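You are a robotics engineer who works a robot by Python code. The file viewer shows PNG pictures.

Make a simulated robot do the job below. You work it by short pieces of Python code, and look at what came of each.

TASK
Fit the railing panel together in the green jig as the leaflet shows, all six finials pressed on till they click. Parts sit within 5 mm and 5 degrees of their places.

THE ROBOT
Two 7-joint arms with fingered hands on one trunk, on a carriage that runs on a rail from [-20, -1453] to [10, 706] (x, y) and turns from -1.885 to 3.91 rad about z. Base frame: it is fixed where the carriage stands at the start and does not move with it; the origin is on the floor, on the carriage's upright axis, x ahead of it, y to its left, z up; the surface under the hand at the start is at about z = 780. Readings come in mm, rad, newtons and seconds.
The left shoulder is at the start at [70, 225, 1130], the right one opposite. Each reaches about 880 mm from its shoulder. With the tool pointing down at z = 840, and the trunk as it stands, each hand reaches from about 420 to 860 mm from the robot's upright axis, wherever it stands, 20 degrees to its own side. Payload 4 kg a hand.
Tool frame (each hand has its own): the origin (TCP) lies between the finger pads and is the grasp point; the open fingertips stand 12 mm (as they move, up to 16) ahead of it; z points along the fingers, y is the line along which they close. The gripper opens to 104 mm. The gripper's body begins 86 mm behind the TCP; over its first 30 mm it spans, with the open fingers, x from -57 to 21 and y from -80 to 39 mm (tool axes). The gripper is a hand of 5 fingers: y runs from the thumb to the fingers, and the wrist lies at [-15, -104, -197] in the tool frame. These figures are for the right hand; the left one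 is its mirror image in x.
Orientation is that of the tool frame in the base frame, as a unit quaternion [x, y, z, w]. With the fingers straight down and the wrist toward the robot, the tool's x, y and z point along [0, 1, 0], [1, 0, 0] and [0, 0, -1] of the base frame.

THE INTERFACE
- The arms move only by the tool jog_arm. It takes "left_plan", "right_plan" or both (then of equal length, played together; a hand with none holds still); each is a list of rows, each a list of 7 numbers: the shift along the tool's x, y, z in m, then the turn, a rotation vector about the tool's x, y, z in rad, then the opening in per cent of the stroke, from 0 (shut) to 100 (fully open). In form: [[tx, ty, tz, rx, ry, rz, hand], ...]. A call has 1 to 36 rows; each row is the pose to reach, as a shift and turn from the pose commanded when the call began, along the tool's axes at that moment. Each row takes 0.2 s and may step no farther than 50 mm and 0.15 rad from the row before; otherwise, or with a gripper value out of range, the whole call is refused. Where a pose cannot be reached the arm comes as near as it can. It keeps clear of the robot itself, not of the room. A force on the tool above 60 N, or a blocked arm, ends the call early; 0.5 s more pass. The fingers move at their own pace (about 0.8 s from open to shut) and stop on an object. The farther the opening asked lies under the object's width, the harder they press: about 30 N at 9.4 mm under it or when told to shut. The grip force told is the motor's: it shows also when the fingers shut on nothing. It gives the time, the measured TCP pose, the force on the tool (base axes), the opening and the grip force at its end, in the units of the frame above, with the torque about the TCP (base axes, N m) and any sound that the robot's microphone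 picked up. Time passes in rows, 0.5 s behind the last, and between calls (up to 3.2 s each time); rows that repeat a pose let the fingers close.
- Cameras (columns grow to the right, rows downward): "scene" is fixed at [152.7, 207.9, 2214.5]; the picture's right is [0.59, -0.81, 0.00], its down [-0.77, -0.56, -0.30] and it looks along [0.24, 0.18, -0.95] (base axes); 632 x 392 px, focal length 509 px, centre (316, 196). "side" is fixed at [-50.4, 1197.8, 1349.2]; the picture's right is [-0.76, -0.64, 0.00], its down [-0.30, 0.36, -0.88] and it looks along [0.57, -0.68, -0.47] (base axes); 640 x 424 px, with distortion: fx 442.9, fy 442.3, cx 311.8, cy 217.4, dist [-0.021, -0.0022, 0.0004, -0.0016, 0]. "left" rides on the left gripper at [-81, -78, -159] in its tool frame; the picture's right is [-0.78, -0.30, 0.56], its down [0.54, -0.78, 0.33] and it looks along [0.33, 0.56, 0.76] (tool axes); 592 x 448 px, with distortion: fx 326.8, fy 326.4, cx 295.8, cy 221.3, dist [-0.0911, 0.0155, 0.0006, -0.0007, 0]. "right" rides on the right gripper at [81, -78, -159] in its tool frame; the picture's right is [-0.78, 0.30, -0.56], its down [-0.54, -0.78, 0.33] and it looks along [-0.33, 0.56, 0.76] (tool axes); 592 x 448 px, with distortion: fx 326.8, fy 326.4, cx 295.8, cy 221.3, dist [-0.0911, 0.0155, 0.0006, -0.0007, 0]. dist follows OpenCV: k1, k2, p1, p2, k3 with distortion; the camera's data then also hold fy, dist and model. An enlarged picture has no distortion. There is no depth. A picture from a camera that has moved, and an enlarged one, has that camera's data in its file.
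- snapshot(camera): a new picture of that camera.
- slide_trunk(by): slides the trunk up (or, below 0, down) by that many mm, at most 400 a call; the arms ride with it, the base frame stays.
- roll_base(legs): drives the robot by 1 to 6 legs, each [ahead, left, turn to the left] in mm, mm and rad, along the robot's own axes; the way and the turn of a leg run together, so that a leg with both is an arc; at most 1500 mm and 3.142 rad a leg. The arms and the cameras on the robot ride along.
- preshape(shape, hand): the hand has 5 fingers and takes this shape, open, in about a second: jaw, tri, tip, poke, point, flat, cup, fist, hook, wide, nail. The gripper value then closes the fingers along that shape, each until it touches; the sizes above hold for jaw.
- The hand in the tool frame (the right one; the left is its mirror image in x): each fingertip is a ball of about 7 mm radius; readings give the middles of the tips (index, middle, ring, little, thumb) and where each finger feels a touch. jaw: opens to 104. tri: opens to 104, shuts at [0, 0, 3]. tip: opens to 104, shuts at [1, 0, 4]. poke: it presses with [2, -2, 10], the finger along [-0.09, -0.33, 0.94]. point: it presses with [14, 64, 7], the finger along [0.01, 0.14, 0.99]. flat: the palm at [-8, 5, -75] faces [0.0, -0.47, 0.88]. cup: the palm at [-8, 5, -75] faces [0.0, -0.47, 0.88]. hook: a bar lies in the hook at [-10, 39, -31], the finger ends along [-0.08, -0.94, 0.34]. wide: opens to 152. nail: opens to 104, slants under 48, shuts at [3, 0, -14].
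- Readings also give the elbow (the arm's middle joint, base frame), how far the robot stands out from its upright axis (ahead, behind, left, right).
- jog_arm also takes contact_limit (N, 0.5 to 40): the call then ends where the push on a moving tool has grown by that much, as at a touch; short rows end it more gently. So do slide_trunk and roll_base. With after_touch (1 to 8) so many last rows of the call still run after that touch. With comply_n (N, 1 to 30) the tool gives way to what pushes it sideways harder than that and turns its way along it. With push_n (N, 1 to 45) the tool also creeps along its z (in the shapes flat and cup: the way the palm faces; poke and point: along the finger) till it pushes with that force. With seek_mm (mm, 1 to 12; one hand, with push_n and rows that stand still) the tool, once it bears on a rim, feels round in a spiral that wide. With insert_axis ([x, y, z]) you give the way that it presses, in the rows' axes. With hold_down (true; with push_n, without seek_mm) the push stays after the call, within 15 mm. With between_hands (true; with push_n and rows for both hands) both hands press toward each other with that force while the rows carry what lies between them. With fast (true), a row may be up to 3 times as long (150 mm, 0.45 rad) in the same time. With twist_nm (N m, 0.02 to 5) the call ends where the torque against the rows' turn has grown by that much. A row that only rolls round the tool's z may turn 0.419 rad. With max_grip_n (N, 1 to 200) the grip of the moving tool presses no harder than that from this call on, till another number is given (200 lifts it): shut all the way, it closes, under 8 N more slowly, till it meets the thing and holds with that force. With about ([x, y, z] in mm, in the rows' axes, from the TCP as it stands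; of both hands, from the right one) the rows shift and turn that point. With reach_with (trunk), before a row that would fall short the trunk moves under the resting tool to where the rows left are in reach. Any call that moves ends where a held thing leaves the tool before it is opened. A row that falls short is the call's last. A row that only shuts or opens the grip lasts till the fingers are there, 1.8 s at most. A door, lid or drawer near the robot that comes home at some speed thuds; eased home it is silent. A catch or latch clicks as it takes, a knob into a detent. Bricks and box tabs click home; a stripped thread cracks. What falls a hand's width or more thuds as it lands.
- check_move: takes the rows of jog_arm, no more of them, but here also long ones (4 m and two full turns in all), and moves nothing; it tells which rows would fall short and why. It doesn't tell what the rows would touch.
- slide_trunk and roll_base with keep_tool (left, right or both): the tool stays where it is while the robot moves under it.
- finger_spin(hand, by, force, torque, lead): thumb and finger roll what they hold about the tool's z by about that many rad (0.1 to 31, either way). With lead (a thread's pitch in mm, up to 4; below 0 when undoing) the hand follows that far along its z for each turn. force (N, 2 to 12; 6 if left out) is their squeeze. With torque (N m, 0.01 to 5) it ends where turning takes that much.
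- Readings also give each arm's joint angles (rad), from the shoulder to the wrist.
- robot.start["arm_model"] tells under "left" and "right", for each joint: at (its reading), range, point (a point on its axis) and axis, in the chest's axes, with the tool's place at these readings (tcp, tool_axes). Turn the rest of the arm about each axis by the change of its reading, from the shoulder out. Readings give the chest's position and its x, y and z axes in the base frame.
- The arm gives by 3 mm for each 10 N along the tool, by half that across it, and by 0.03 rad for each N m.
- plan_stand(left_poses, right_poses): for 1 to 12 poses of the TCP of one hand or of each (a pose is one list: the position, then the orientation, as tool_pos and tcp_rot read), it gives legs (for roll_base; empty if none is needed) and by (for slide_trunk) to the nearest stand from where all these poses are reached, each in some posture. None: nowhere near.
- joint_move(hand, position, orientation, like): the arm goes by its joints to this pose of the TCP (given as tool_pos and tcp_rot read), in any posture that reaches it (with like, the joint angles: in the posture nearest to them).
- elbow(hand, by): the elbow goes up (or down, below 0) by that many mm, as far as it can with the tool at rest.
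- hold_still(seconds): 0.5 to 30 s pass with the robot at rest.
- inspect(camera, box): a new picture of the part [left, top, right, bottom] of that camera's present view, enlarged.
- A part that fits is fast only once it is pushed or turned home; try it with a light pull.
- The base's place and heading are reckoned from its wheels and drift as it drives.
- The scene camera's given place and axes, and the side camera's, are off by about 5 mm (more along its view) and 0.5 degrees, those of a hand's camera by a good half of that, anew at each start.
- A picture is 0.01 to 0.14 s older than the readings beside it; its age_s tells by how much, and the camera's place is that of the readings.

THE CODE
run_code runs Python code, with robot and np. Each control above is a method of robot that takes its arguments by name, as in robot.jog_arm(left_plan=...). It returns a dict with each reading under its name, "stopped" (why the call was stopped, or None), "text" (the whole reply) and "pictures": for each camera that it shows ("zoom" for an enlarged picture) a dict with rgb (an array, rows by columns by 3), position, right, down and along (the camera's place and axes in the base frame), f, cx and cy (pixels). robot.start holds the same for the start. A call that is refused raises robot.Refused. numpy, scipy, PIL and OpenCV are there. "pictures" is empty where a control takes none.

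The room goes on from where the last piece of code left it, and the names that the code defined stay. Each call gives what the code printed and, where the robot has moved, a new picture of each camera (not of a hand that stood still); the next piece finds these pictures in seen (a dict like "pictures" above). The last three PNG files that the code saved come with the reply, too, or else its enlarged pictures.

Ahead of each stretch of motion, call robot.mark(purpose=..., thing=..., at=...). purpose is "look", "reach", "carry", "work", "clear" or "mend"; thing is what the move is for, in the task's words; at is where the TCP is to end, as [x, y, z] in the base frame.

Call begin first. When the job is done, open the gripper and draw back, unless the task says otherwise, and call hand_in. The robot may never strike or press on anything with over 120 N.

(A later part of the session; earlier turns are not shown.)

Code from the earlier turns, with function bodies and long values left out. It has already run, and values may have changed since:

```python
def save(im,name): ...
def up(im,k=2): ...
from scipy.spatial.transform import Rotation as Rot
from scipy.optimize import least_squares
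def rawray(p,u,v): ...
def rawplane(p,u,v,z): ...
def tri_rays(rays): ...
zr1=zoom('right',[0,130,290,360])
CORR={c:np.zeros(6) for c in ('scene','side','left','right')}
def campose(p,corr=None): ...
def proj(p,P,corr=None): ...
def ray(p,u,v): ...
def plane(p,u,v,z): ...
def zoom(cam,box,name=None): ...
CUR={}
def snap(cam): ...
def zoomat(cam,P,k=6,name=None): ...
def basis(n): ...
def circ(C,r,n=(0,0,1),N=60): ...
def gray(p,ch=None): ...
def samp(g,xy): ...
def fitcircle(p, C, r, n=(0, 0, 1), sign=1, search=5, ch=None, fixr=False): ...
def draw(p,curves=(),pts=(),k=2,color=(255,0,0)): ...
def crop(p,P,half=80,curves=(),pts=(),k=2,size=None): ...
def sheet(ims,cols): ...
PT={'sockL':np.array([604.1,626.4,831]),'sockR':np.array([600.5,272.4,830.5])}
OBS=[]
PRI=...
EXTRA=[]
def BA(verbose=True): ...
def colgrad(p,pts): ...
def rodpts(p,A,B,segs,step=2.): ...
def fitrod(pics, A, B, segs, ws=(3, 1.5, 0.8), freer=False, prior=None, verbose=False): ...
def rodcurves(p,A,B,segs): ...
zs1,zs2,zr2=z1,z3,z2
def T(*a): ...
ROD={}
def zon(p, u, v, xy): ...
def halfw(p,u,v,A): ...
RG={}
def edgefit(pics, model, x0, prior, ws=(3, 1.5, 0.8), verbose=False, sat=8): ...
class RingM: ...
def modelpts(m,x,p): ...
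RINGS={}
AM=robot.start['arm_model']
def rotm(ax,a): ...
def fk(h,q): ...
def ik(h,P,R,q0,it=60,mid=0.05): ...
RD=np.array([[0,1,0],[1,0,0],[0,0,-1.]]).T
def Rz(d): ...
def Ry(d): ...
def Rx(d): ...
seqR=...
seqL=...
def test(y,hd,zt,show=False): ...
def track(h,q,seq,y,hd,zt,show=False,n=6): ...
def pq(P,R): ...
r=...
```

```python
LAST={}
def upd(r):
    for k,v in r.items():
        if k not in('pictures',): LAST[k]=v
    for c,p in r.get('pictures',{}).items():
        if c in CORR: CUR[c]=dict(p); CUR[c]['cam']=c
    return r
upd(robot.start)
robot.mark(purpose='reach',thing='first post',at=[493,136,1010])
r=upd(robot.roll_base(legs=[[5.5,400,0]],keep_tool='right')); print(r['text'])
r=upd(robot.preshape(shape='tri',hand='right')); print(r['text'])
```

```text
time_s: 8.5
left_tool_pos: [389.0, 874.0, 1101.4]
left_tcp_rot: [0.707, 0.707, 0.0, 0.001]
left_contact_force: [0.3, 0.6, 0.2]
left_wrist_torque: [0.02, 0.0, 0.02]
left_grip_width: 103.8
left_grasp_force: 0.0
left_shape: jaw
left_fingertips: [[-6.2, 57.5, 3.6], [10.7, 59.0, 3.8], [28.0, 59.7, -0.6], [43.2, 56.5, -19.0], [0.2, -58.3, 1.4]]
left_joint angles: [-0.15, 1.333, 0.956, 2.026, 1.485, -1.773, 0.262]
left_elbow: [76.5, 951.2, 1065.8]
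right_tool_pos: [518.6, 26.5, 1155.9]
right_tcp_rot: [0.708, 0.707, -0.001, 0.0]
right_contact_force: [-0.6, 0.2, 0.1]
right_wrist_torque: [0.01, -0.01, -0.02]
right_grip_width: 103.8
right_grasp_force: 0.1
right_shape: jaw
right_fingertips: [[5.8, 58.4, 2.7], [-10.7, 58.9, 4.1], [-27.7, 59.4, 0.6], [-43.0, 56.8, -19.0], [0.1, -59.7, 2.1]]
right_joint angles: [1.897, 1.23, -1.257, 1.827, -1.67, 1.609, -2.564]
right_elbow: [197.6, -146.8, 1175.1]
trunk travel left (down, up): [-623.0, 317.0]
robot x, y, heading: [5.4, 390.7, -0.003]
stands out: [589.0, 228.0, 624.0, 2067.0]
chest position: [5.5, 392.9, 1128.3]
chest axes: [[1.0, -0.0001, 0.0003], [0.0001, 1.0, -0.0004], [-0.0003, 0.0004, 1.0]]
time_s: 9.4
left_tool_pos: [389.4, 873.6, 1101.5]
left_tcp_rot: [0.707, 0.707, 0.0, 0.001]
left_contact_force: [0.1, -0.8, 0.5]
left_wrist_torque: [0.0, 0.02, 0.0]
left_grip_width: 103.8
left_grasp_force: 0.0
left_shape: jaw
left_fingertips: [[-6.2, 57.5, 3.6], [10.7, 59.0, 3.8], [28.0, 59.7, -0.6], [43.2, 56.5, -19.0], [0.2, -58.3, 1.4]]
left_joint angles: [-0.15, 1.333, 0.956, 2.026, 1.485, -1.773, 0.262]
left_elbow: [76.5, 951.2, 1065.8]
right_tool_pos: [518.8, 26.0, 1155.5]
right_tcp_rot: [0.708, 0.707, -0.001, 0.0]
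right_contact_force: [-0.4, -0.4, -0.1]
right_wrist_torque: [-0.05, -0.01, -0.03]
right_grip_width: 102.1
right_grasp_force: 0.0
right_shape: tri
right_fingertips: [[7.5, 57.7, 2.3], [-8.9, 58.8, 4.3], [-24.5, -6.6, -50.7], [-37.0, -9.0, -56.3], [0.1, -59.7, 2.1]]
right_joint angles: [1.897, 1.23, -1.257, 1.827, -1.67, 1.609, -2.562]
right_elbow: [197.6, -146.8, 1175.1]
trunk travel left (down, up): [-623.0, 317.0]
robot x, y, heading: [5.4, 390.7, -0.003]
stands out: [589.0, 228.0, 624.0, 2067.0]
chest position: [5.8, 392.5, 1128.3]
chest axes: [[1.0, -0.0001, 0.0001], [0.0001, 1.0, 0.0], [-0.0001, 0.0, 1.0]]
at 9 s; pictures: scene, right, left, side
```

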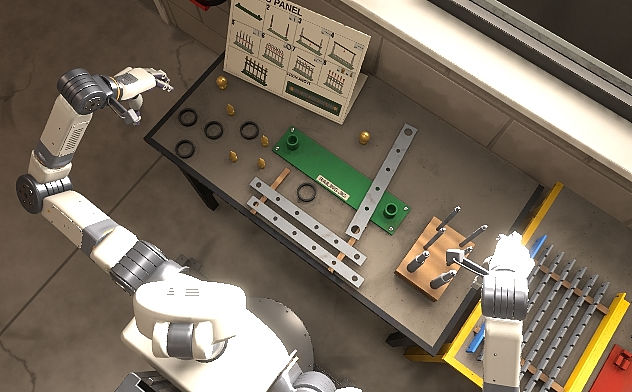

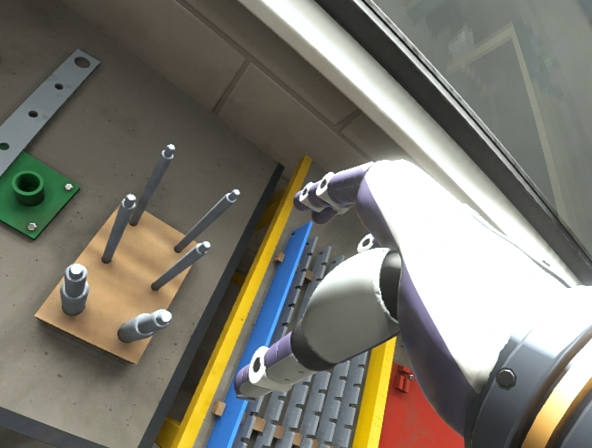

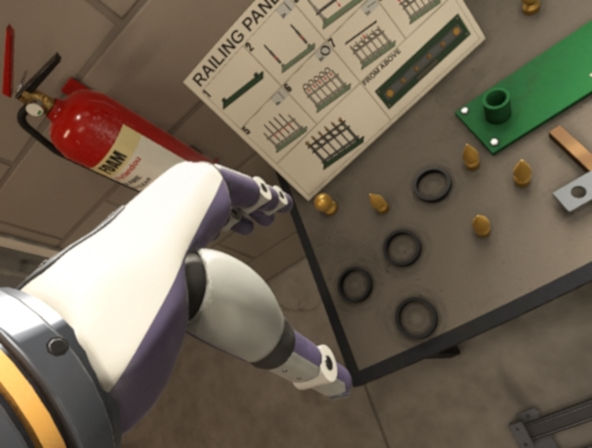

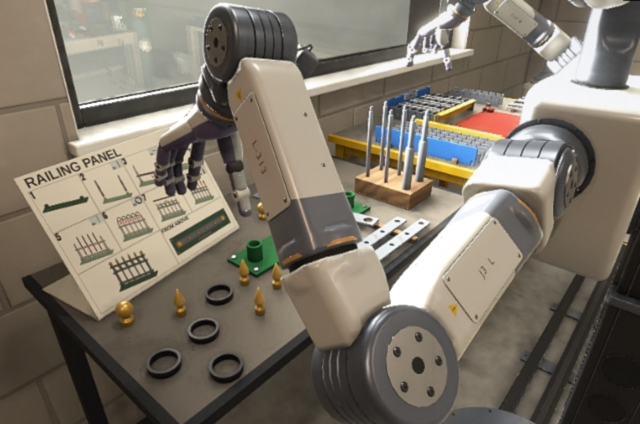

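```python
STAND=1; FIX={0:np.zeros(3),1:np.zeros(3)}; PIV=np.array([500,450,0.])
def fixRt(f): R=rotm([0,0,1],f[2]); return R,PIV-R@PIV+np.r_[f[:2],0]
def campose(p,corr=None,fix=None):
    c=CORR[p['cam']] if corr is None else corr
    if '_M' not in p:
        M=np.array([p['right'],p['down'],p['along']],float).T; U,_,Vt=np.linalg.svd(M); p['_M']=U@Vt
    if corr is None and 'dq' in p: c=c+p['dq']
    M=p['_M']; o=np.array(p['position'],float)+M@c[:3]; a=np.linalg.norm(c[3:])
    if a>0: M=M@rotm(c[3:]/a,a)
    if p['cam'] in('left','right') and p.get('stand',0):
        Rf,tf=fixRt(FIX[p['stand']] if fix is None else fix); o=Rf@o+tf; M=Rf@M
    return o,M
def proj(p,P,corr=None,fix=None):
    o,M=campose(p,corr,fix); q=(np.asarray(P,float)-o)@M
    x,y=q[...,0]/q[...,2],q[...,1]/q[...,2]
    if p.get('dist') is not None:
        k1,k2,p1,p2,k3=p['dist']; r2=x*x+y*y; s=1+k1*r2+k2*r2*r2
        x,y=x*s+2*p1*x*y+p2*(r2+2*x*x),y*s+p1*(r2+2*y*y)+2*p2*x*y
    return np.stack([p['f']*x+p['cx'],p.get('fy',p['f'])*y+p['cy']],-1)
DQ={}
def tag(p,cam):
    p=dict(p); p['cam']=cam; p['stand']=STAND
    if cam in('left','right'):
        p['pose']='%s%.1f'%(cam[0],LAST['time_s']); p['dq']=DQ.setdefault(p['pose'],np.zeros(6))
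    return p
def zoom(cam,box,name=None):
    z=tag(robot.inspect(camera=cam,box=[float(b) for b in box])['pictures']['zoom'],cam)
    if name: save(up(z['rgb']),name)
    return z
def snap(cam): CUR[cam]=tag(robot.snapshot(camera=cam)['pictures'][cam],cam); return CUR[cam]
FRESH=set()
def upd(r):
    for k,v in r.items():
        if k!='pictures': LAST[k]=v
    FRESH.clear(); return r
def cur(cam):
    if cam not in FRESH: snap(cam); FRESH.add(cam)
    return CUR[cam]
def zoomat(cam,P,k=6,name=None):
    p=cur(cam); H,W=p['rgb'].shape[:2]; u,v=proj(p,P); w,h=W/k/2,H/k/2
    o,M=campose(p); q=(np.array(P,float)-o)@M
    if not(0<u<W and 0<v<H) or q[2]<0 or np.hypot(q[0],q[1])/q[2]>1.5: return None
    u=min(max(u,w),W-w); v=min(max(v,h),H-h)
    return zoom(cam,[round(u-w),round(v-h),round(u+w),round(v+h)],name)
def slim(z): return {k:v for k,v in z.items() if k not in('rgb','_g')}
def addobs(z,n,C,s=1.0): OBS.append(dict(p=slim(z),uv=proj(z,C),n=n,s=s,pose=z.get('pose','s0'+z['cam'])))
def pose(h,r=None):
    r=LAST if r is None else r; Rf,tf=fixRt(FIX[STAND])
    return Rf@np.array(r[h+'_tool_pos'],float)+tf,Rf@Rot.from_quat(r[h+'_tcp_rot']).as_matrix()
def tipsw(h): P,R=pose(h); return P+np.array(LAST[h+'_fingertips'])@R.T
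def BA(verbose=True):
    names=sorted({o['n'] for o in OBS}); cams=list(PRI); st=[k for k in FIX if k]
    poses=sorted({o.get('pose','s0'+o['p']['cam']) for o in OBS if o['p']['cam'] in('left','right')})
    x0=np.concatenate([CORR[c] for c in cams]+[PT[n] for n in names]+[DQ.setdefault(q,np.zeros(6)) for q in poses]+[FIX[k] for k in st])
    k1=24+3*len(names); k2=k1+6*len(poses)
    def unpack(x):
        return {c:x[6*i:6*i+6] for i,c in enumerate(cams)},{n:x[24+3*i:27+3*i] for i,n in enumerate(names)},{q:x[k1+6*i:k1+6*i+6] for i,q in enumerate(poses)},{k:x[k2+3*i:k2+3*i+3] for i,k in enumerate(st)}
    def res(x,split=False):
        C,P,Q,F=unpack(x); r=[]
        for o in OBS:
            p=o['p']; c=C[p['cam']]
            if p['cam'] in('left','right'): c=c+Q[o.get('pose','s0'+p['cam'])]
            d=np.linalg.norm(P[o['n']]-p['position'])
            r.append((proj(p,P[o['n']],c,F.get(p.get('stand',0)))-o['uv'])*d/p['f']/(0.15*o['s']))
        if split: return r
        for c in cams: r.append(C[c]/PRI[c])
        for q in poses: r.append(Q[q]/[.4,.4,.4,.0012,.0012,.0012])
        for k in st: r.append(F[k]/[10,10,.02])
        for f in EXTRA: r.append(np.atleast_1d(f(C,P)))
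        return np.concatenate(r)
    sc=np.concatenate([[1,1,1,.002,.002,.002]*4,np.ones(3*len(names)),[1,1,1,.002,.002,.002]*len(poses),[1,1,.002]*len(st)])
    f=least_squares(res,x0,x_scale=sc,loss='soft_l1',f_scale=2,max_nfev=25)
    C,P,Q,F=unpack(f.x)
    for c in cams: CORR[c]=C[c].copy()
    for n in names: PT[n]=P[n].copy()
    for q in poses: DQ[q][:]=Q[q]
    for k in st: FIX[k]=F[k].copy()
    r=res(f.x,True)
    if verbose:
        cov=np.linalg.pinv(f.jac.T@f.jac); sd=np.sqrt(np.diag(cov))
        for i,c in enumerate(cams): print(c,CORR[c][:3].round(1),(CORR[c][3:]*1000).round(1),'sd',sd[6*i:6*i+3].round(1),(sd[6*i+3:6*i+6]*1000).round(1))
        print('rms',np.sqrt(np.mean(np.square(r))).round(2),[(o['p']['cam'],o['n'],np.round(q,1)) for o,q in zip(OBS,r) if np.abs(q).max()>2.5])
        print({q:np.r_[Q[q][:3],Q[q][3:]*1000].round(1) for q in poses[-6:]}); print('FIX',FIX,'sockets',PT['sockL'],PT['sockR'])
ims=[]
def holeobs(cam,n,search=9,r0=None,add=True):
    z=zoomat(cam,PT[n],k=6 if cam in('scene','side') else 4)
    if z is None: print(cam,n,'out of view'); return
    if r0 is None: r0=13.55 if n[0]=='s' else (12.6 if n in('B0','B5') else 8.25 if n[1] in '05' else 6.3)
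    C,r,e=fitcircle(z,PT[n],r0,search=search,ch=1 if n[0]=='s' else 0)
    print(cam,n,(C-PT[n]).round(2),round(r,2),round(e,2)); ims.append(crop(z,C,80,[circ(C,r,N=24)],size=140))
    if add and e<0.22 and abs(r-r0)<0.4: addobs(z,n,C)
    return C
def ringobs(cam,n,z=None,g=None):
    z=z or zoomat(cam,PT[n],k=5 if cam in('scene','side') else 4); m=RingM([0,0,1])
    x=edgefit([z],m,np.r_[PT[n] if g is None else g,0,0,28.12,23.44,6.9],[5,5,1e-3,1e-5,1e-5,.01,.01,.01],ws=(2.3,2,1.2,.8),sat=3)
    print(cam,n,(x[:3]-PT[n]).round(2)); ims.append(crop(z,x[:3],130,[modelpts(m,x,z)],size=140)); addobs(z,n,x[:3]); return x[:3]
for n in RINGS:
    PT[n]=RINGS[n][:3].copy(); ringobs('side',n,RG[n][0]); ringobs('scene',n,RG[n][1])
for n in('sockR','B2','B3','B4','B5'): holeobs('right',n)
cl=holeobs('left','sockL'); holeobs('left','M5')
for n in('r1','r2','r3','r4'): ringobs('left',n,g=PT[n]+cl-PT['sockL'])
for n in('M4','M5','T4','T5'): holeobs('scene',n)
BA()
save(sheet(ims,9),'a.png')
print(np.array(LAST['right_tcp_rot']))
```

```text
side r1 [ 0.03  0.03 -0.  ]
scene r1 [-0.07  0.    0.  ]
side r2 [ 0.02  0.05 -0.  ]
scene r2 [-0.07 -0.03  0.  ]
side r3 [ 0.05  0.05 -0.  ]
scene r3 [-0.05 -0.02  0.  ]
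side r4 [ 0.01  0.02 -0.  ]
scene r4 [-0.02  0.01  0.  ]
side r5 [-0.02  0.02 -0.  ]
scene r5 [-0.01 -0.    0.  ]
right sockR [1.26 2.82 0.  ] 13.67 0.15
right B2 [1.42 2.97 0.  ] 6.31 0.05
right B3 [1.68 3.1  0.  ] 6.31 0.07
right B4 [2.07 3.22 0.  ] 6.28 0.09
right B5 [2.37 3.21 0.  ] 12.67 0.16
left sockL [-0.77 -1.21  0.  ] 13.66 0.14
left M5 [-0.85 -1.01  0.  ] 8.27 0.01
left r1 [-0.78 -1.09  0.  ]
left r2 [-0.72 -1.08  0.  ]
left r3 [-0.75 -1.08 -0.  ]
left r4 [-0.83 -0.98  0.  ]
scene M4 [-0.01 -0.11  0.  ] 6.34 0.06
scene M5 [-0.04 -0.05  0.  ] 8.26 0.08
scene T4 [ 0.09 -0.02  0.  ] 6.32 0.05
scene T5 [ 0.06 -0.15  0.  ] 8.24 0.06
scene [-0.1  0.4  5.1] [ 0.3 -0.1  2.6] sd [2.3 2.4 2.4] [1.9 1.7 1.9]
side [ 0.9 -0.4 -0.4] [-1.  -3.1  3. ] sd [2.3 2.1 2.2] [1.4 1.9 1.6]
left [ 0.1 -1.1 -2. ] [-2.5  0.1  1.1] sd [1.5 1.5 2. ] [2.1 1.8 1.7]
right [-1.1 -0.1 -0.4] [ 2.  -1.4 -0.4] sd [1.7 1.6 2.2] [2.5 2.5 2.4]
rms 0.25 []
{'l9.4': array([-0.2,  0.1,  0.1, -0.5, -0.9,  0.1]), 'r9.4': array([ 0.1,  0.2,  0.2, -0.9,  0.3, -1.2]), 's0left': array([ 0.2, -0.1, -0.1,  0.3,  0.9,  0. ]), 's0right': array([-0.1, -0.2, -0.2,  1.2, -0.5,  1.1])}
FIX {0: array([0., 0., 0.]), 1: array([ 0.257, -0.841,  0.   ])} sockets [605.398 626.893 828.66 ] [600.657 273.194 828.674]
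[ 0.708  0.707 -0.001  0.   ]
at 9 s; pictures: a.png
```

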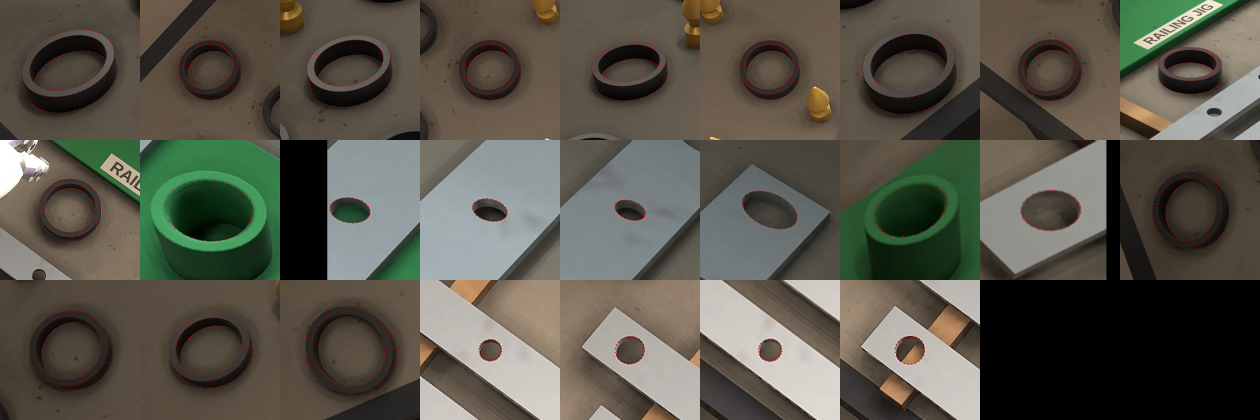

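```python
def sph(p,C,r,N=30):
    o,_=campose(p); return circ(C,r,np.array(C)-o,N)
out=[]
for h,cams in(('right',('right','side','scene')),('left',('left','side','scene'))):
    tp=tipsw(h)
    for c in cams:
        for i in(0,4):
            z=zoomat(c,tp[i],k=6 if c!=h else 4)
            out.append(crop(z,tp[i],110,[sph(z,t,7) for t in tp],size=330))
save(sheet(out,4),'a.png')
zoomat('side',pose('left')[0]+[0,0,50],k=3,name='b.png')
zoomat('side',pose('right')[0]+[0,0,50],k=5,name='c.png')
```

```text
at 9 s; pictures: a.png, b.png, c.png
```

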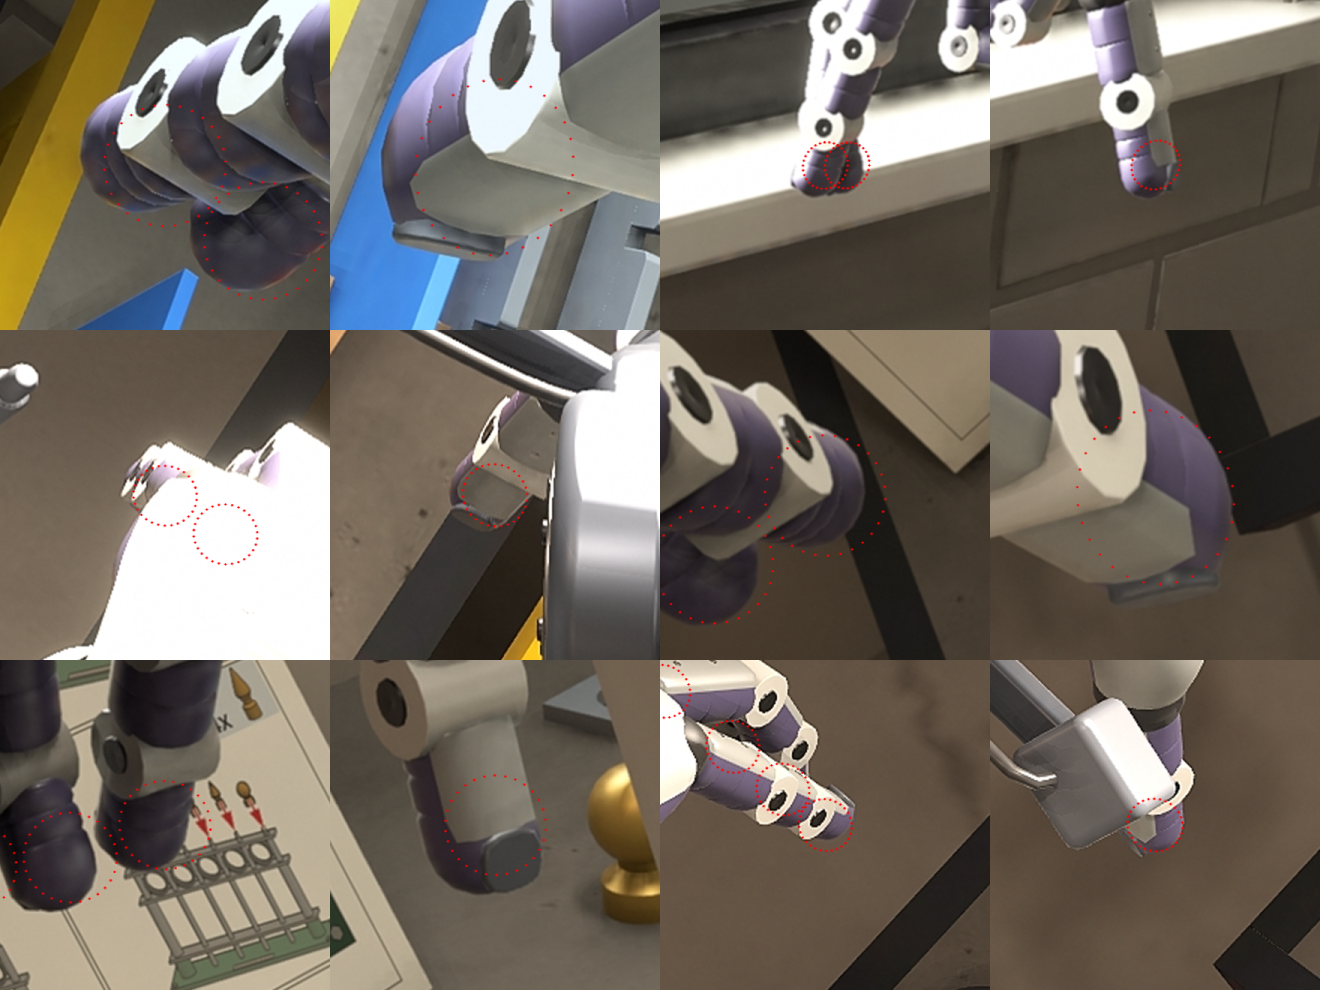

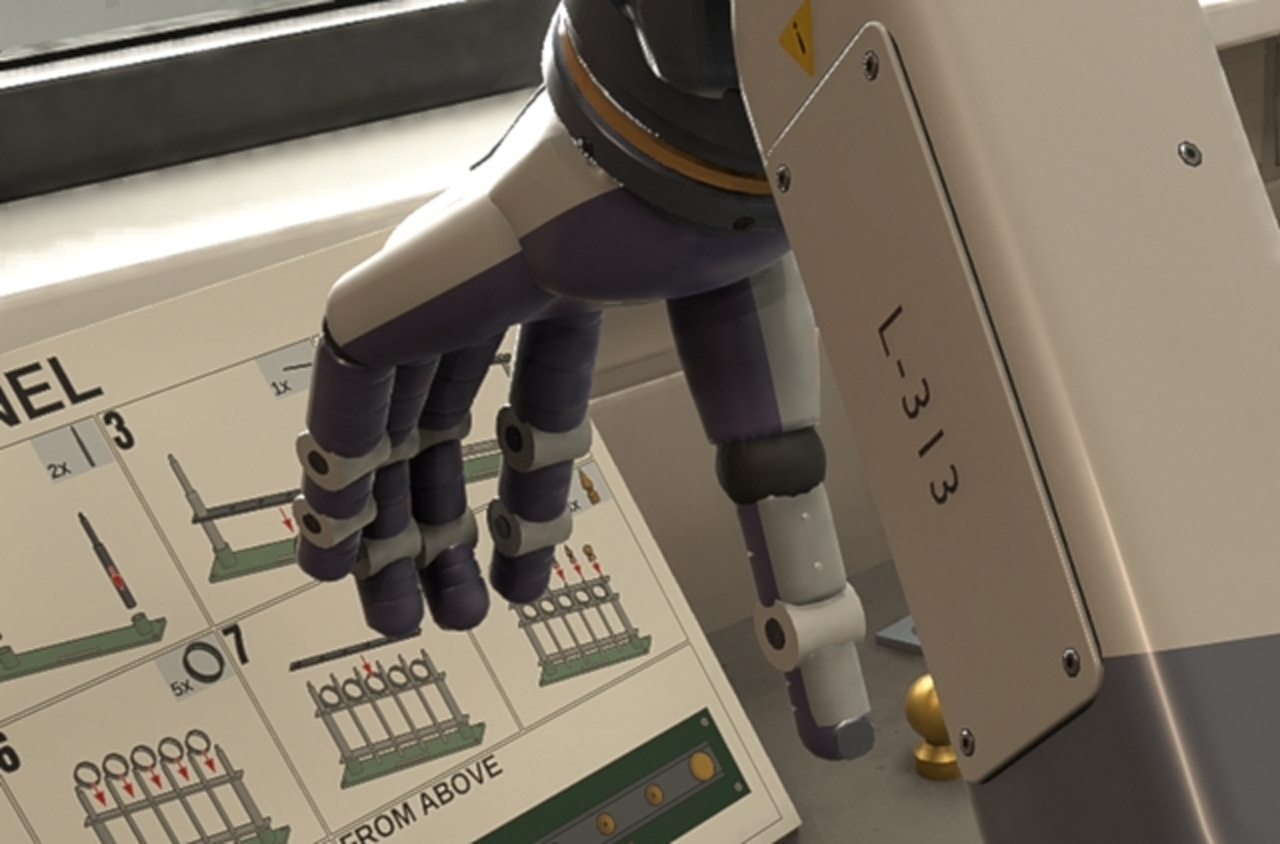

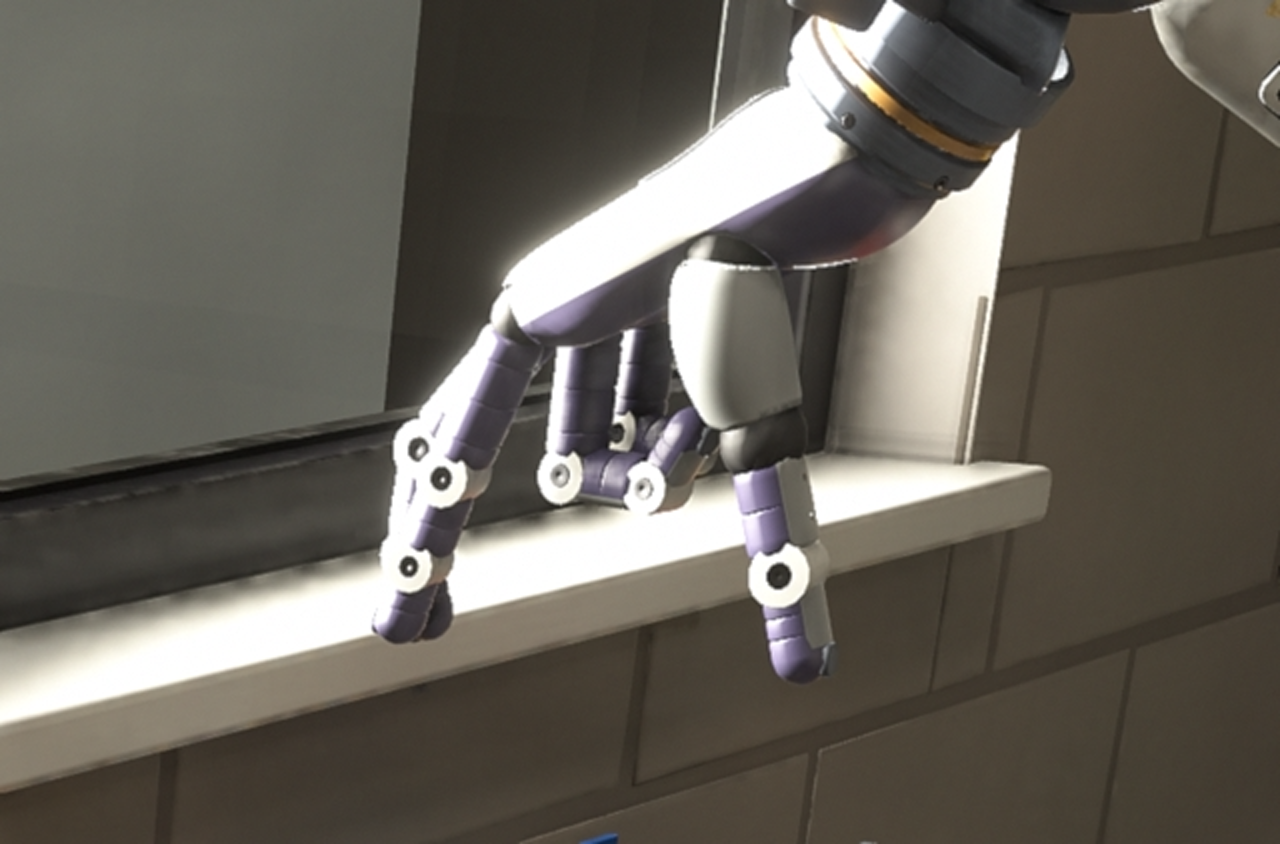

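```python
for h in('right','left'):
    for rr,p in((robot.start,robot.start['pictures'][h]),(LAST,cur(h))):
        R=Rot.from_quat(rr[h+'_tcp_rot']).as_matrix(); print(h,R.T@(p['position']-np.array(rr[h+'_tool_pos'])),R.T@p['along'],R.T@p['right'])
class SphM:
    def __init__(s,a0,a1,p): s.a=np.radians(np.arange(a0,a1+1,4)); s.M=campose(p)[1]
    def __call__(s,x,o):
        v=x[:3]-o; v/=np.linalg.norm(v); r=s.M[:,0]-v*(s.M[:,0]@v); r/=np.linalg.norm(r); d=np.cross(v,r)
        n=np.outer(np.cos(s.a),r)+np.outer(np.sin(s.a),d); s._t=np.cross(v,n)
        return x[:3]+n*x[3],n,np.ones(len(n),bool)
    def tan(s,x,o): s(x,o); return s._t
TIPOBS=[]; out=[]
def tipobs(h,i,cam,a0,a1,off=(0,0),add=True):
    P=tipsw(h)[i]; z=zoomat(cam,P,k=6 if cam!=h else 4); o,M=campose(z); g=P+off[0]*M[:,0]+off[1]*M[:,1]
    m=SphM(a0,a1,z); x=edgefit([z],m,np.r_[g,6.9],[2,2,2,.15],ws=(1.8,1.2,.8),sat=3)
    print(h,i,cam,((x[:3]-P)@M).round(2),x[3].round(2)); out.append(crop(z,x[:3],80,[modelpts(m,x,z)],size=320))
    Pr=np.array(LAST[h+'_tool_pos'])+Rot.from_quat(LAST[h+'_tcp_rot']).apply(LAST[h+'_fingertips'][i])
    if add: TIPOBS.append(dict(p=slim(z),uv=proj(z,x[:3]),P=Pr,stand=STAND,n=h+str(i)))
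tipobs('right',1,'right',70,210,(-1.3,-.7)); tipobs('right',0,'right',120,230,(-2,-.5))
tipobs('right',0,'side',70,180,(-2.3,2)); tipobs('right',4,'side',70,180,(-3,2)); tipobs('right',4,'scene',150,230,(-2,1))
tipobs('left',1,'left',-10,110,(-1.3,-.7)); tipobs('left',0,'left',-50,70,(-2,-.5))
tipobs('left',1,'side',0,170,(-2.5,1.3)); tipobs('left',0,'side',0,170,(-2.3,1.3)); tipobs('left',4,'side',90,180,(-2.5,2.3)); tipobs('left',0,'scene',-20,120,(0,-1)); tipobs('left',4,'scene',0,100,(0,0))
save(sheet(out,4),'a.png')
```

```text
right [  79.564  -78.538 -159.202] [-0.334  0.555  0.761] [-0.776  0.296 -0.556]
right [  80.763  -78.341 -160.304] [-0.333  0.557  0.761] [-0.777  0.294 -0.556]
left [ -79.512  -78.09  -157.098] [0.334 0.556 0.762] [-0.775 -0.298  0.557]
left [ -79.925  -78.275 -159.198] [0.334 0.556 0.762] [-0.775 -0.298  0.557]
right 1 right [-1.89 -1.03  0.31] 6.83
right 0 right [-2.83 -1.78 -0.56] 6.96
right 0 side [-2.87  2.29  0.18] 7.14
right 4 side [-2.17  1.43 -0.53] 8.25
right 4 scene [-2.85  2.26 -0.16] 6.89
left 1 left [-1.68  0.4   0.4 ] 6.79
left 0 left [-2.24 -0.91 -0.05] 6.9
left 1 side [-3.18  1.41 -0.36] 7.06
left 0 side [-3.58  0.22 -0.68] 7.01
left 4 side [-2.57  2.57 -0.13] 6.98
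left 0 scene [ 0.23 -3.51 -0.18] 7.29
left 4 scene [ 0.36 -0.98  0.05] 6.88
at 9 s; pictures: a.png
```

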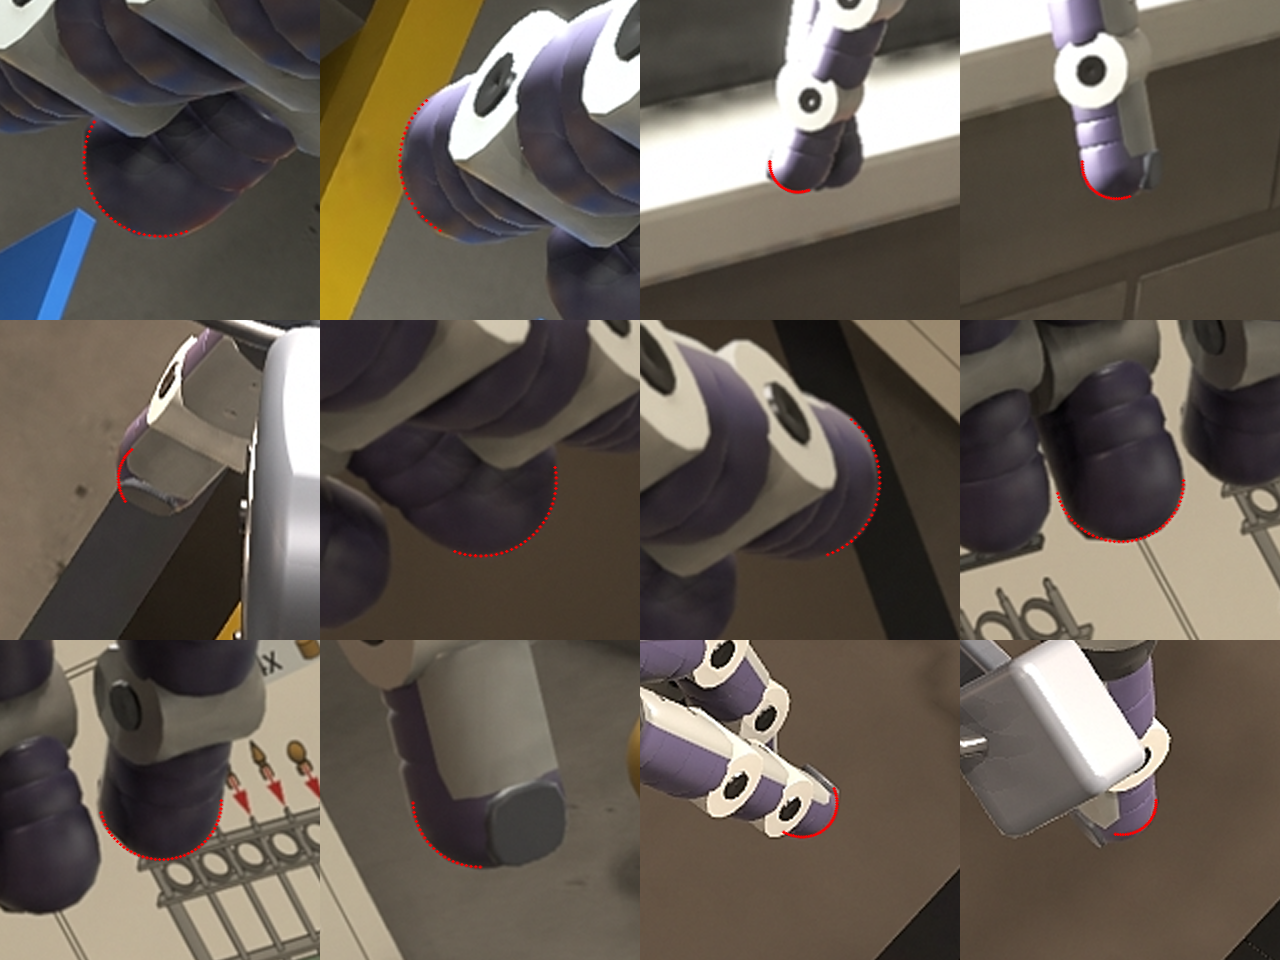

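```python
def tipres(C,P):
    r=[]
    for t in TIPOBS:
        p=t['p']; Rf,tf=fixRt(FIX[t['stand']]); Pw=Rf@t['P']+tf
        r.append((proj(p,Pw,C[p['cam']])-t['uv'])*np.linalg.norm(Pw-p['position'])/p['f']/(1.6 if t['n'][-1]=='4' else 1.0))
    return np.concatenate(r)
EXTRA.append(tipres)
BA(); BA()
print(tipres(CORR,PT).reshape(-1,2).round(1).tolist())
print({n:PT[n].round(1).tolist() for n in PT})
zn=[zoomat('right',[520,100,960],k=3),zoomat('right',[600,100,960],k=2.5),zoomat('side',[550,100,990]),zoomat('side',[550,100,880]),zoomat('scene',[550,100,940],k=5)]
tips={'post1':T((zs1,724,290),(zr2,284,440)),'post2':T((zs1,885,226),(zr2,806,700)),'bar1':T((zs1,220,176),(zr1,752,104)),'bar2':T((zs1,456,221),(zr2,607,27)),'bar3':T((zs1,393,119),(zr1,990,268))}
tips['bar4']=(tips['bar2'][0]+tips['bar3'][0]-tips['bar1'][0],0)
for n,v in tips.items():
    A=v[0]; B=A-[0,0,200]
    segs=[(22,75,8),(92,195,12.5)] if n[0]=='p' else [(22,200,6)]
    A,B,r=fitrod(zn,A,B,segs,verbose=True); ROD[n]=(A,B); print(n,A,B,r)
```

```text
scene [0.7 1.  3.1] [-0.9 -0.2  1.4] sd [2.  2.2 1.3] [1.7 1.5 1. ]
side [ 4.9 -1.4 -0.2] [-0.6 -4.1  2.4] sd [1.1 1.2 1. ] [1.3 1.2 1.3]
left [ 1.5 -1.1 -4.7] [-3.1  0.6  0. ] sd [0.6 0.6 0.7] [1.8 1.6 1.3]
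right [ 1.1  1.6 -1.5] [ 2.2 -1.8 -1.3] sd [0.9 0.7 1.2] [2.1 2.3 1.8]
rms 0.26 []
{'l9.4': array([-0.2,  0.1,  0.1, -0.5, -0.8,  0.2]), 'r9.4': array([ 0. ,  0.2,  0.2, -0.9,  0.2, -1.1]), 's0left': array([ 0.2, -0.2, -0.2,  0.4,  0.7, -0.2]), 's0right': array([-0.1, -0.2, -0.2,  1.4, -0.6,  0.9])}
FIX {0: array([0., 0., 0.]), 1: array([ 0.117, -0.871,  0.   ])} sockets [603.176 624.741 830.059] [598.954 271.121 830.087]
scene [0.7 1.  3. ] [-0.9 -0.3  1.2] sd [2.  2.2 1.3] [1.7 1.5 1. ]
side [ 5.3 -1.4 -0.2] [-0.6 -4.3  2.3] sd [1.1 1.2 1. ] [1.3 1.2 1.3]
left [ 1.5 -1.1 -4.8] [-3.2  0.5 -0.1] sd [0.6 0.6 0.7] [1.8 1.6 1.3]
right [ 1.1  1.6 -1.5] [ 2.3 -1.8 -1.5] sd [0.9 0.7 1.3] [2.1 2.3 1.8]
rms 0.26 []
{'l9.4': array([-0.2,  0.1,  0.1, -0.5, -0.7,  0.2]), 'r9.4': array([ 0. ,  0.2,  0.2, -0.9,  0.2, -1.1]), 's0left': array([ 0.2, -0.2, -0.2,  0.4,  0.7, -0.2]), 's0right': array([-0.1, -0.2, -0.2,  1.4, -0.6,  0.9])}
FIX {0: array([0., 0., 0.]), 1: array([ 0.065, -0.873,  0.   ])} sockets [603.003 624.733 830.077] [598.865 271.121 830.106]
[[-0.1, -0.2], [0.8, 0.7], [0.6, -0.9], [-0.3, 0.2], [0.8, -2.7], [-0.1, -0.3], [0.4, 1.1], [0.0, -0.2], [0.5, 1.1], [-0.5, -0.9], [-0.1, 1.6], [-0.1, -0.8]]
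{'sockL': [603.0, 624.7, 830.1], 'sockR': [598.9, 271.1, 830.1], 'B0': [496.6, 320.8, 803.0], 'B1': [567.8, 330.2, 800.1], 'B2': [637.1, 339.3, 797.1], 'B3': [706.4, 348.4, 794.1], 'B4': [775.7, 357.5, 791.1], 'B5': [847.0, 366.9, 787.9], 'M0': [435.7, 273.0, 800.0], 'T0': [382.3, 243.3, 800.0], 'M1': [436.6, 345.0, 800.0], 'T1': [383.7, 315.3, 800.1], 'M2': [437.4, 415.0, 800.2], 'T2': [385.2, 385.2, 800.0], 'M3': [438.3, 484.9, 800.1], 'T3': [386.6, 455.1, 800.1], 'M4': [439.1, 554.8, 800.2], 'T4': [388.1, 525.1, 800.2], 'M5': [440.1, 626.7, 800.0], 'T5': [389.5, 597.0, 800.0], 'r1': [486.9, 942.8, 787.4], 'r2': [500.4, 850.5, 787.4], 'r3': [564.2, 762.1, 787.5], 'r4': [400.7, 880.7, 787.3], 'r5': [508.0, 501.9, 787.3]}
  n [(158, 0.2), (158, 0.15), (89, 0.08), (141, 0.09), (152, 0.14)]
post1 [ 491.79   134.357 1040.788] [491.966 134.375 840.788] [np.float64(8.0), np.float64(12.5)]
  n [(146, 0.21), (112, 0.1), (125, 0.1), (158, 0.1)]
post2 [ 490.657   59.608 1040.624] [491.178  59.31  840.623] [np.float64(8.0), np.float64(12.5)]
  n [(63, 0.2), (178, 0.19), (148, 0.1), (136, 0.1), (164, 0.31)]
bar1 [ 626.785  132.459 1044.712] [626.82  132.717 844.712] [np.float64(6.0)]
  n [(180, 0.06), (180, 0.09), (132, 0.1), (147, 0.1), (180, 0.21)]
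bar2 [ 561.861  133.259 1044.671] [561.926 133.453 844.671] [np.float64(6.0)]
  n [(115, 0.08), (141, 0.07), (170, 0.1), (118, 0.1), (172, 0.21)]
bar3 [ 625.741   57.713 1045.042] [626.128  57.513 845.042] [np.float64(6.0)]
  n [(130, 0.07), (140, 0.1), (154, 0.1), (131, 0.1), (108, 0.26)]
bar4 [ 560.622   58.605 1045.001] [561.139  58.353 845.001] [np.float64(6.0)]
at 9 s; pictures: 168_zoom.png, 169_zoom.png, 170_zoom.png
```

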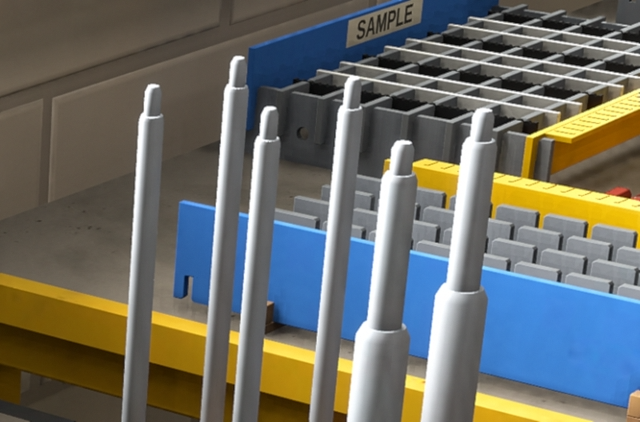

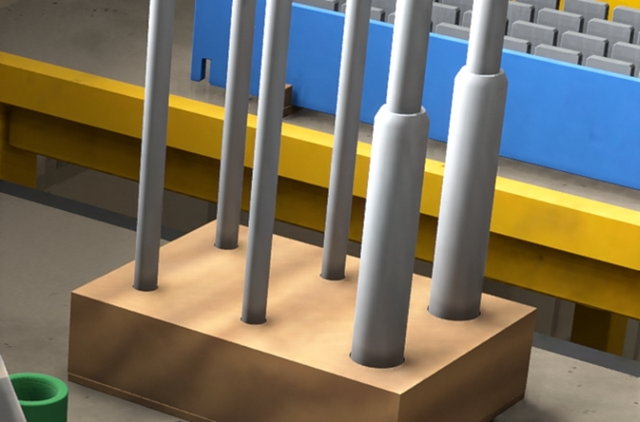

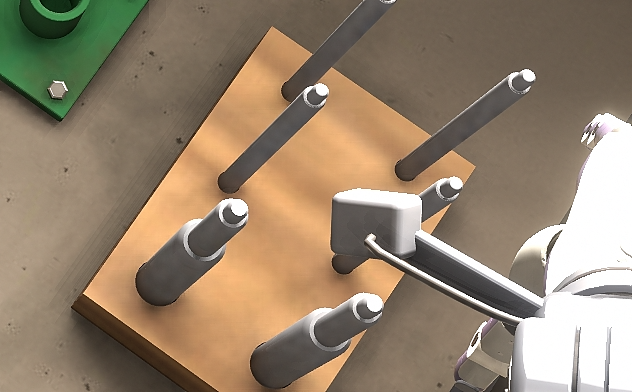

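```python
OPEN={'left':100.,'right':100.}
def slerp(R0,R1,s): return Rot.from_rotvec(s*Rot.from_matrix(R1@R0.T).as_rotvec()).as_matrix()@R0
def mkpath(P0,R0,g0,wps,v=42,w=0.125,blend=45,nmin=2):
    # wps: (P,R,g[,speed mm/row]); returns poses on a rounded, eased path
    K=[(np.array(P0,float),R0,g0,v)]
    for q in wps: K.append((np.array(q[0],float),K[-1][1] if q[1] is None else q[1],K[-1][2] if q[2] is None else q[2],q[3] if len(q)>3 else v))
    X=np.array([np.r_[k[0],Rot.from_matrix(k[1]@R0.T).as_rotvec()*300,k[2]*1e-3] for k in K]); pts=[X[0]]; vs=[K[1][3]]
    for i in range(1,len(X)):
        La=np.linalg.norm(X[i]-X[i-1])+1e-9
        if i<len(X)-1:
            Lb=np.linalg.norm(X[i+1]-X[i])+1e-9; b=min(blend,La/2,Lb/2); A=X[i]+(X[i-1]-X[i])*b/La; B=X[i]+(X[i+1]-X[i])*b/Lb
        else: A=X[i]
        S0=pts[-1]
        for s in np.linspace(0,1,31)[1:]: pts.append(S0+(A-S0)*s); vs.append(K[i][3])
        if i<len(X)-1:
            for s in np.linspace(0,1,21)[1:]: pts.append((1-s)**2*A+2*s*(1-s)*X[i]+s*s*B); vs.append(K[i][3]+(K[i+1][3]-K[i][3])*s)
    pts=np.array(pts); d=np.diff(pts,axis=0)
    t=np.r_[0,np.cumsum(np.maximum(np.linalg.norm(d[:,:3],axis=1)/np.array(vs[1:]),np.linalg.norm(d[:,3:6],axis=1)/300/w)+1e-7)]
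    Tt=t[-1]; N=max(nmin,int(np.ceil(Tt+min(2,Tt*0.6+0.5)))); ta=min(N/2,max(N-Tt,1e-3)); vm=Tt/(N-ta); out=[]
    for k in range(1,N+1):
        s=0.5*vm*k*k/ta if k<ta else (Tt-0.5*vm*(N-k)**2/ta if k>N-ta else vm*(k-ta/2))
        x=np.array([np.interp(s,t,pts[:,j]) for j in range(7)]); out.append((x[:3],Rot.from_rotvec(x[3:6]/300).as_matrix()@R0,float(np.clip(x[6]*1e3,0,100))))
    return out
def torows(P0,R0,ps): return [[float(a) for a in np.r_[R0.T@(P-P0)/1000,Rot.from_matrix(R0.T@R).as_rotvec(),g]] for P,R,g in ps]
MOUNT={'left':[],'right':[]}
def camtool(h):
    # tool pose from the hand camera's reported place (finer digits than the readings)
    p=cur(h); o,M=campose(p,np.zeros(6)); P,R=pose(h)
    if not MOUNT[h] or MOUNT[h][-1][0]!=p['pose']: MOUNT[h].append((p['pose'],R.T@(o-P),R.T@M))
    t=np.mean([m[1] for m in MOUNT[h]],0); Mm=Rot.from_matrix([m[2] for m in MOUNT[h]]).mean().as_matrix()
    Rt=M@Mm.T; return o-Rt@t,Rt
def report(h,r,tgt=None):
    P,R=pose(h); s='%s t=%.1f P=%s tilt=%s F=%s Tq=%s w=%s grip=%s'%(h,r['time_s'],P.round(1),np.degrees(Rot.from_matrix(R@RD.T).as_rotvec()).round(2),np.array(r[h+'_contact_force']),np.array(r[h+'_wrist_torque']),r[h+'_grip_width'],r[h+'_grasp_force'])
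    if tgt is not None: s+=' err=%s %s'%((P-tgt[0]).round(1),(Rot.from_matrix(R@tgt[1].T).as_rotvec()*1000).round(0))
    print(s); print('   q',np.array(r[h+'_joint angles']),'elbow',np.array(r[h+'_elbow']),'chest z',r['chest position'][2],'stopped:',r['stopped'])
    for l in r['text'].split('\n'):
        k=l.split(':')[0]
        if not(k in robot.start or k.startswith('left_') or k.startswith('right_')) or (k.startswith(h) and k not in robot.start): print('   >',l)
def go(h,wps,pre=(),post=(),v=42,w=0.125,blend=45,check=False,start=None,**kw):
    P0,R0=start or pose(h); ps=[(P0,R0,g) for g in pre]; g0=pre[-1] if len(pre) else OPEN[h]
    if wps: ps+=mkpath(P0,R0,g0,wps,v,w,blend)
    ps+=[(ps[-1][0] if ps else P0,ps[-1][1] if ps else R0,g) for g in post]
    rows=torows(P0,R0,ps)
    if check: r=robot.check_move(**{h+'_plan':rows}); print(len(rows),'rows:',r['text']); return r
    r=upd(robot.jog_arm(**{h+'_plan':rows},**kw)); OPEN[h]=ps[-1][2]; report(h,r,ps[-1]); return r
def mark(p,t,at): robot.mark(purpose=p,thing=t,at=[round(float(a),1) for a in at])
camtool('right'); camtool('left')
A=ROD['post1'][0]; G=np.array([A[0]-1.0,A[1]+0.5,1008])
wp=[(G+[0,0,85],RD,32),(G,RD,32,25)]
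go('right',wp,check=True)
mark('reach','first post',G)
r=go('right',wp)
print(camtool('right')[0],LAST['right_fingertips'])
z=zoomat('right',G,k=2.5); save(draw(z,rodcurves(z,*ROD['post1'],[(22,75,8),(92,195,12.5)])+[sph(z,t,7) for t in tipsw('right')]),'a.png')
zoomat('side',G+[0,0,20],k=6,name='b.png')
```

```text
9 rows: every row is in reach
right fingertips at the last pose, as now bent (base frame): [[549.0, 144.0, 1005.0], [550.0, 127.0, 1004.0], [483.0, 111.0, 1058.0], [482.0, 99.0, 1064.0], [432.0, 136.0, 1006.0]]
right t=11.7 P=[ 488.3  133.4 1007.2] tilt=[-0.08  0.08 -0.06] F=[-0.3  0.5  0. ] Tq=[-0.03 -0.02 -0.03] w=31.6 grip=0.1 err=[-2.5 -1.4 -0.8] [-1.  1. -1.]
   q [ 1.665  1.21  -1.405  2.244 -1.943  1.419 -2.093] elbow [ 212.1 -143.8 1145.6] chest z 1128.1 stopped: None
   > right joints allow a turn about the tool's z of: [5.411, -0.524]
[ 489.354  133.927 1006.981] [[9.0, 22.6, 4.6], [-9.0, 24.2, 3.6], [-25.0, -7.6, -55.7], [-35.4, -8.6, -62.2], [0.8, -24.7, 3.2]]
at 12 s; pictures: scene, right, side, a.png, b.png
```

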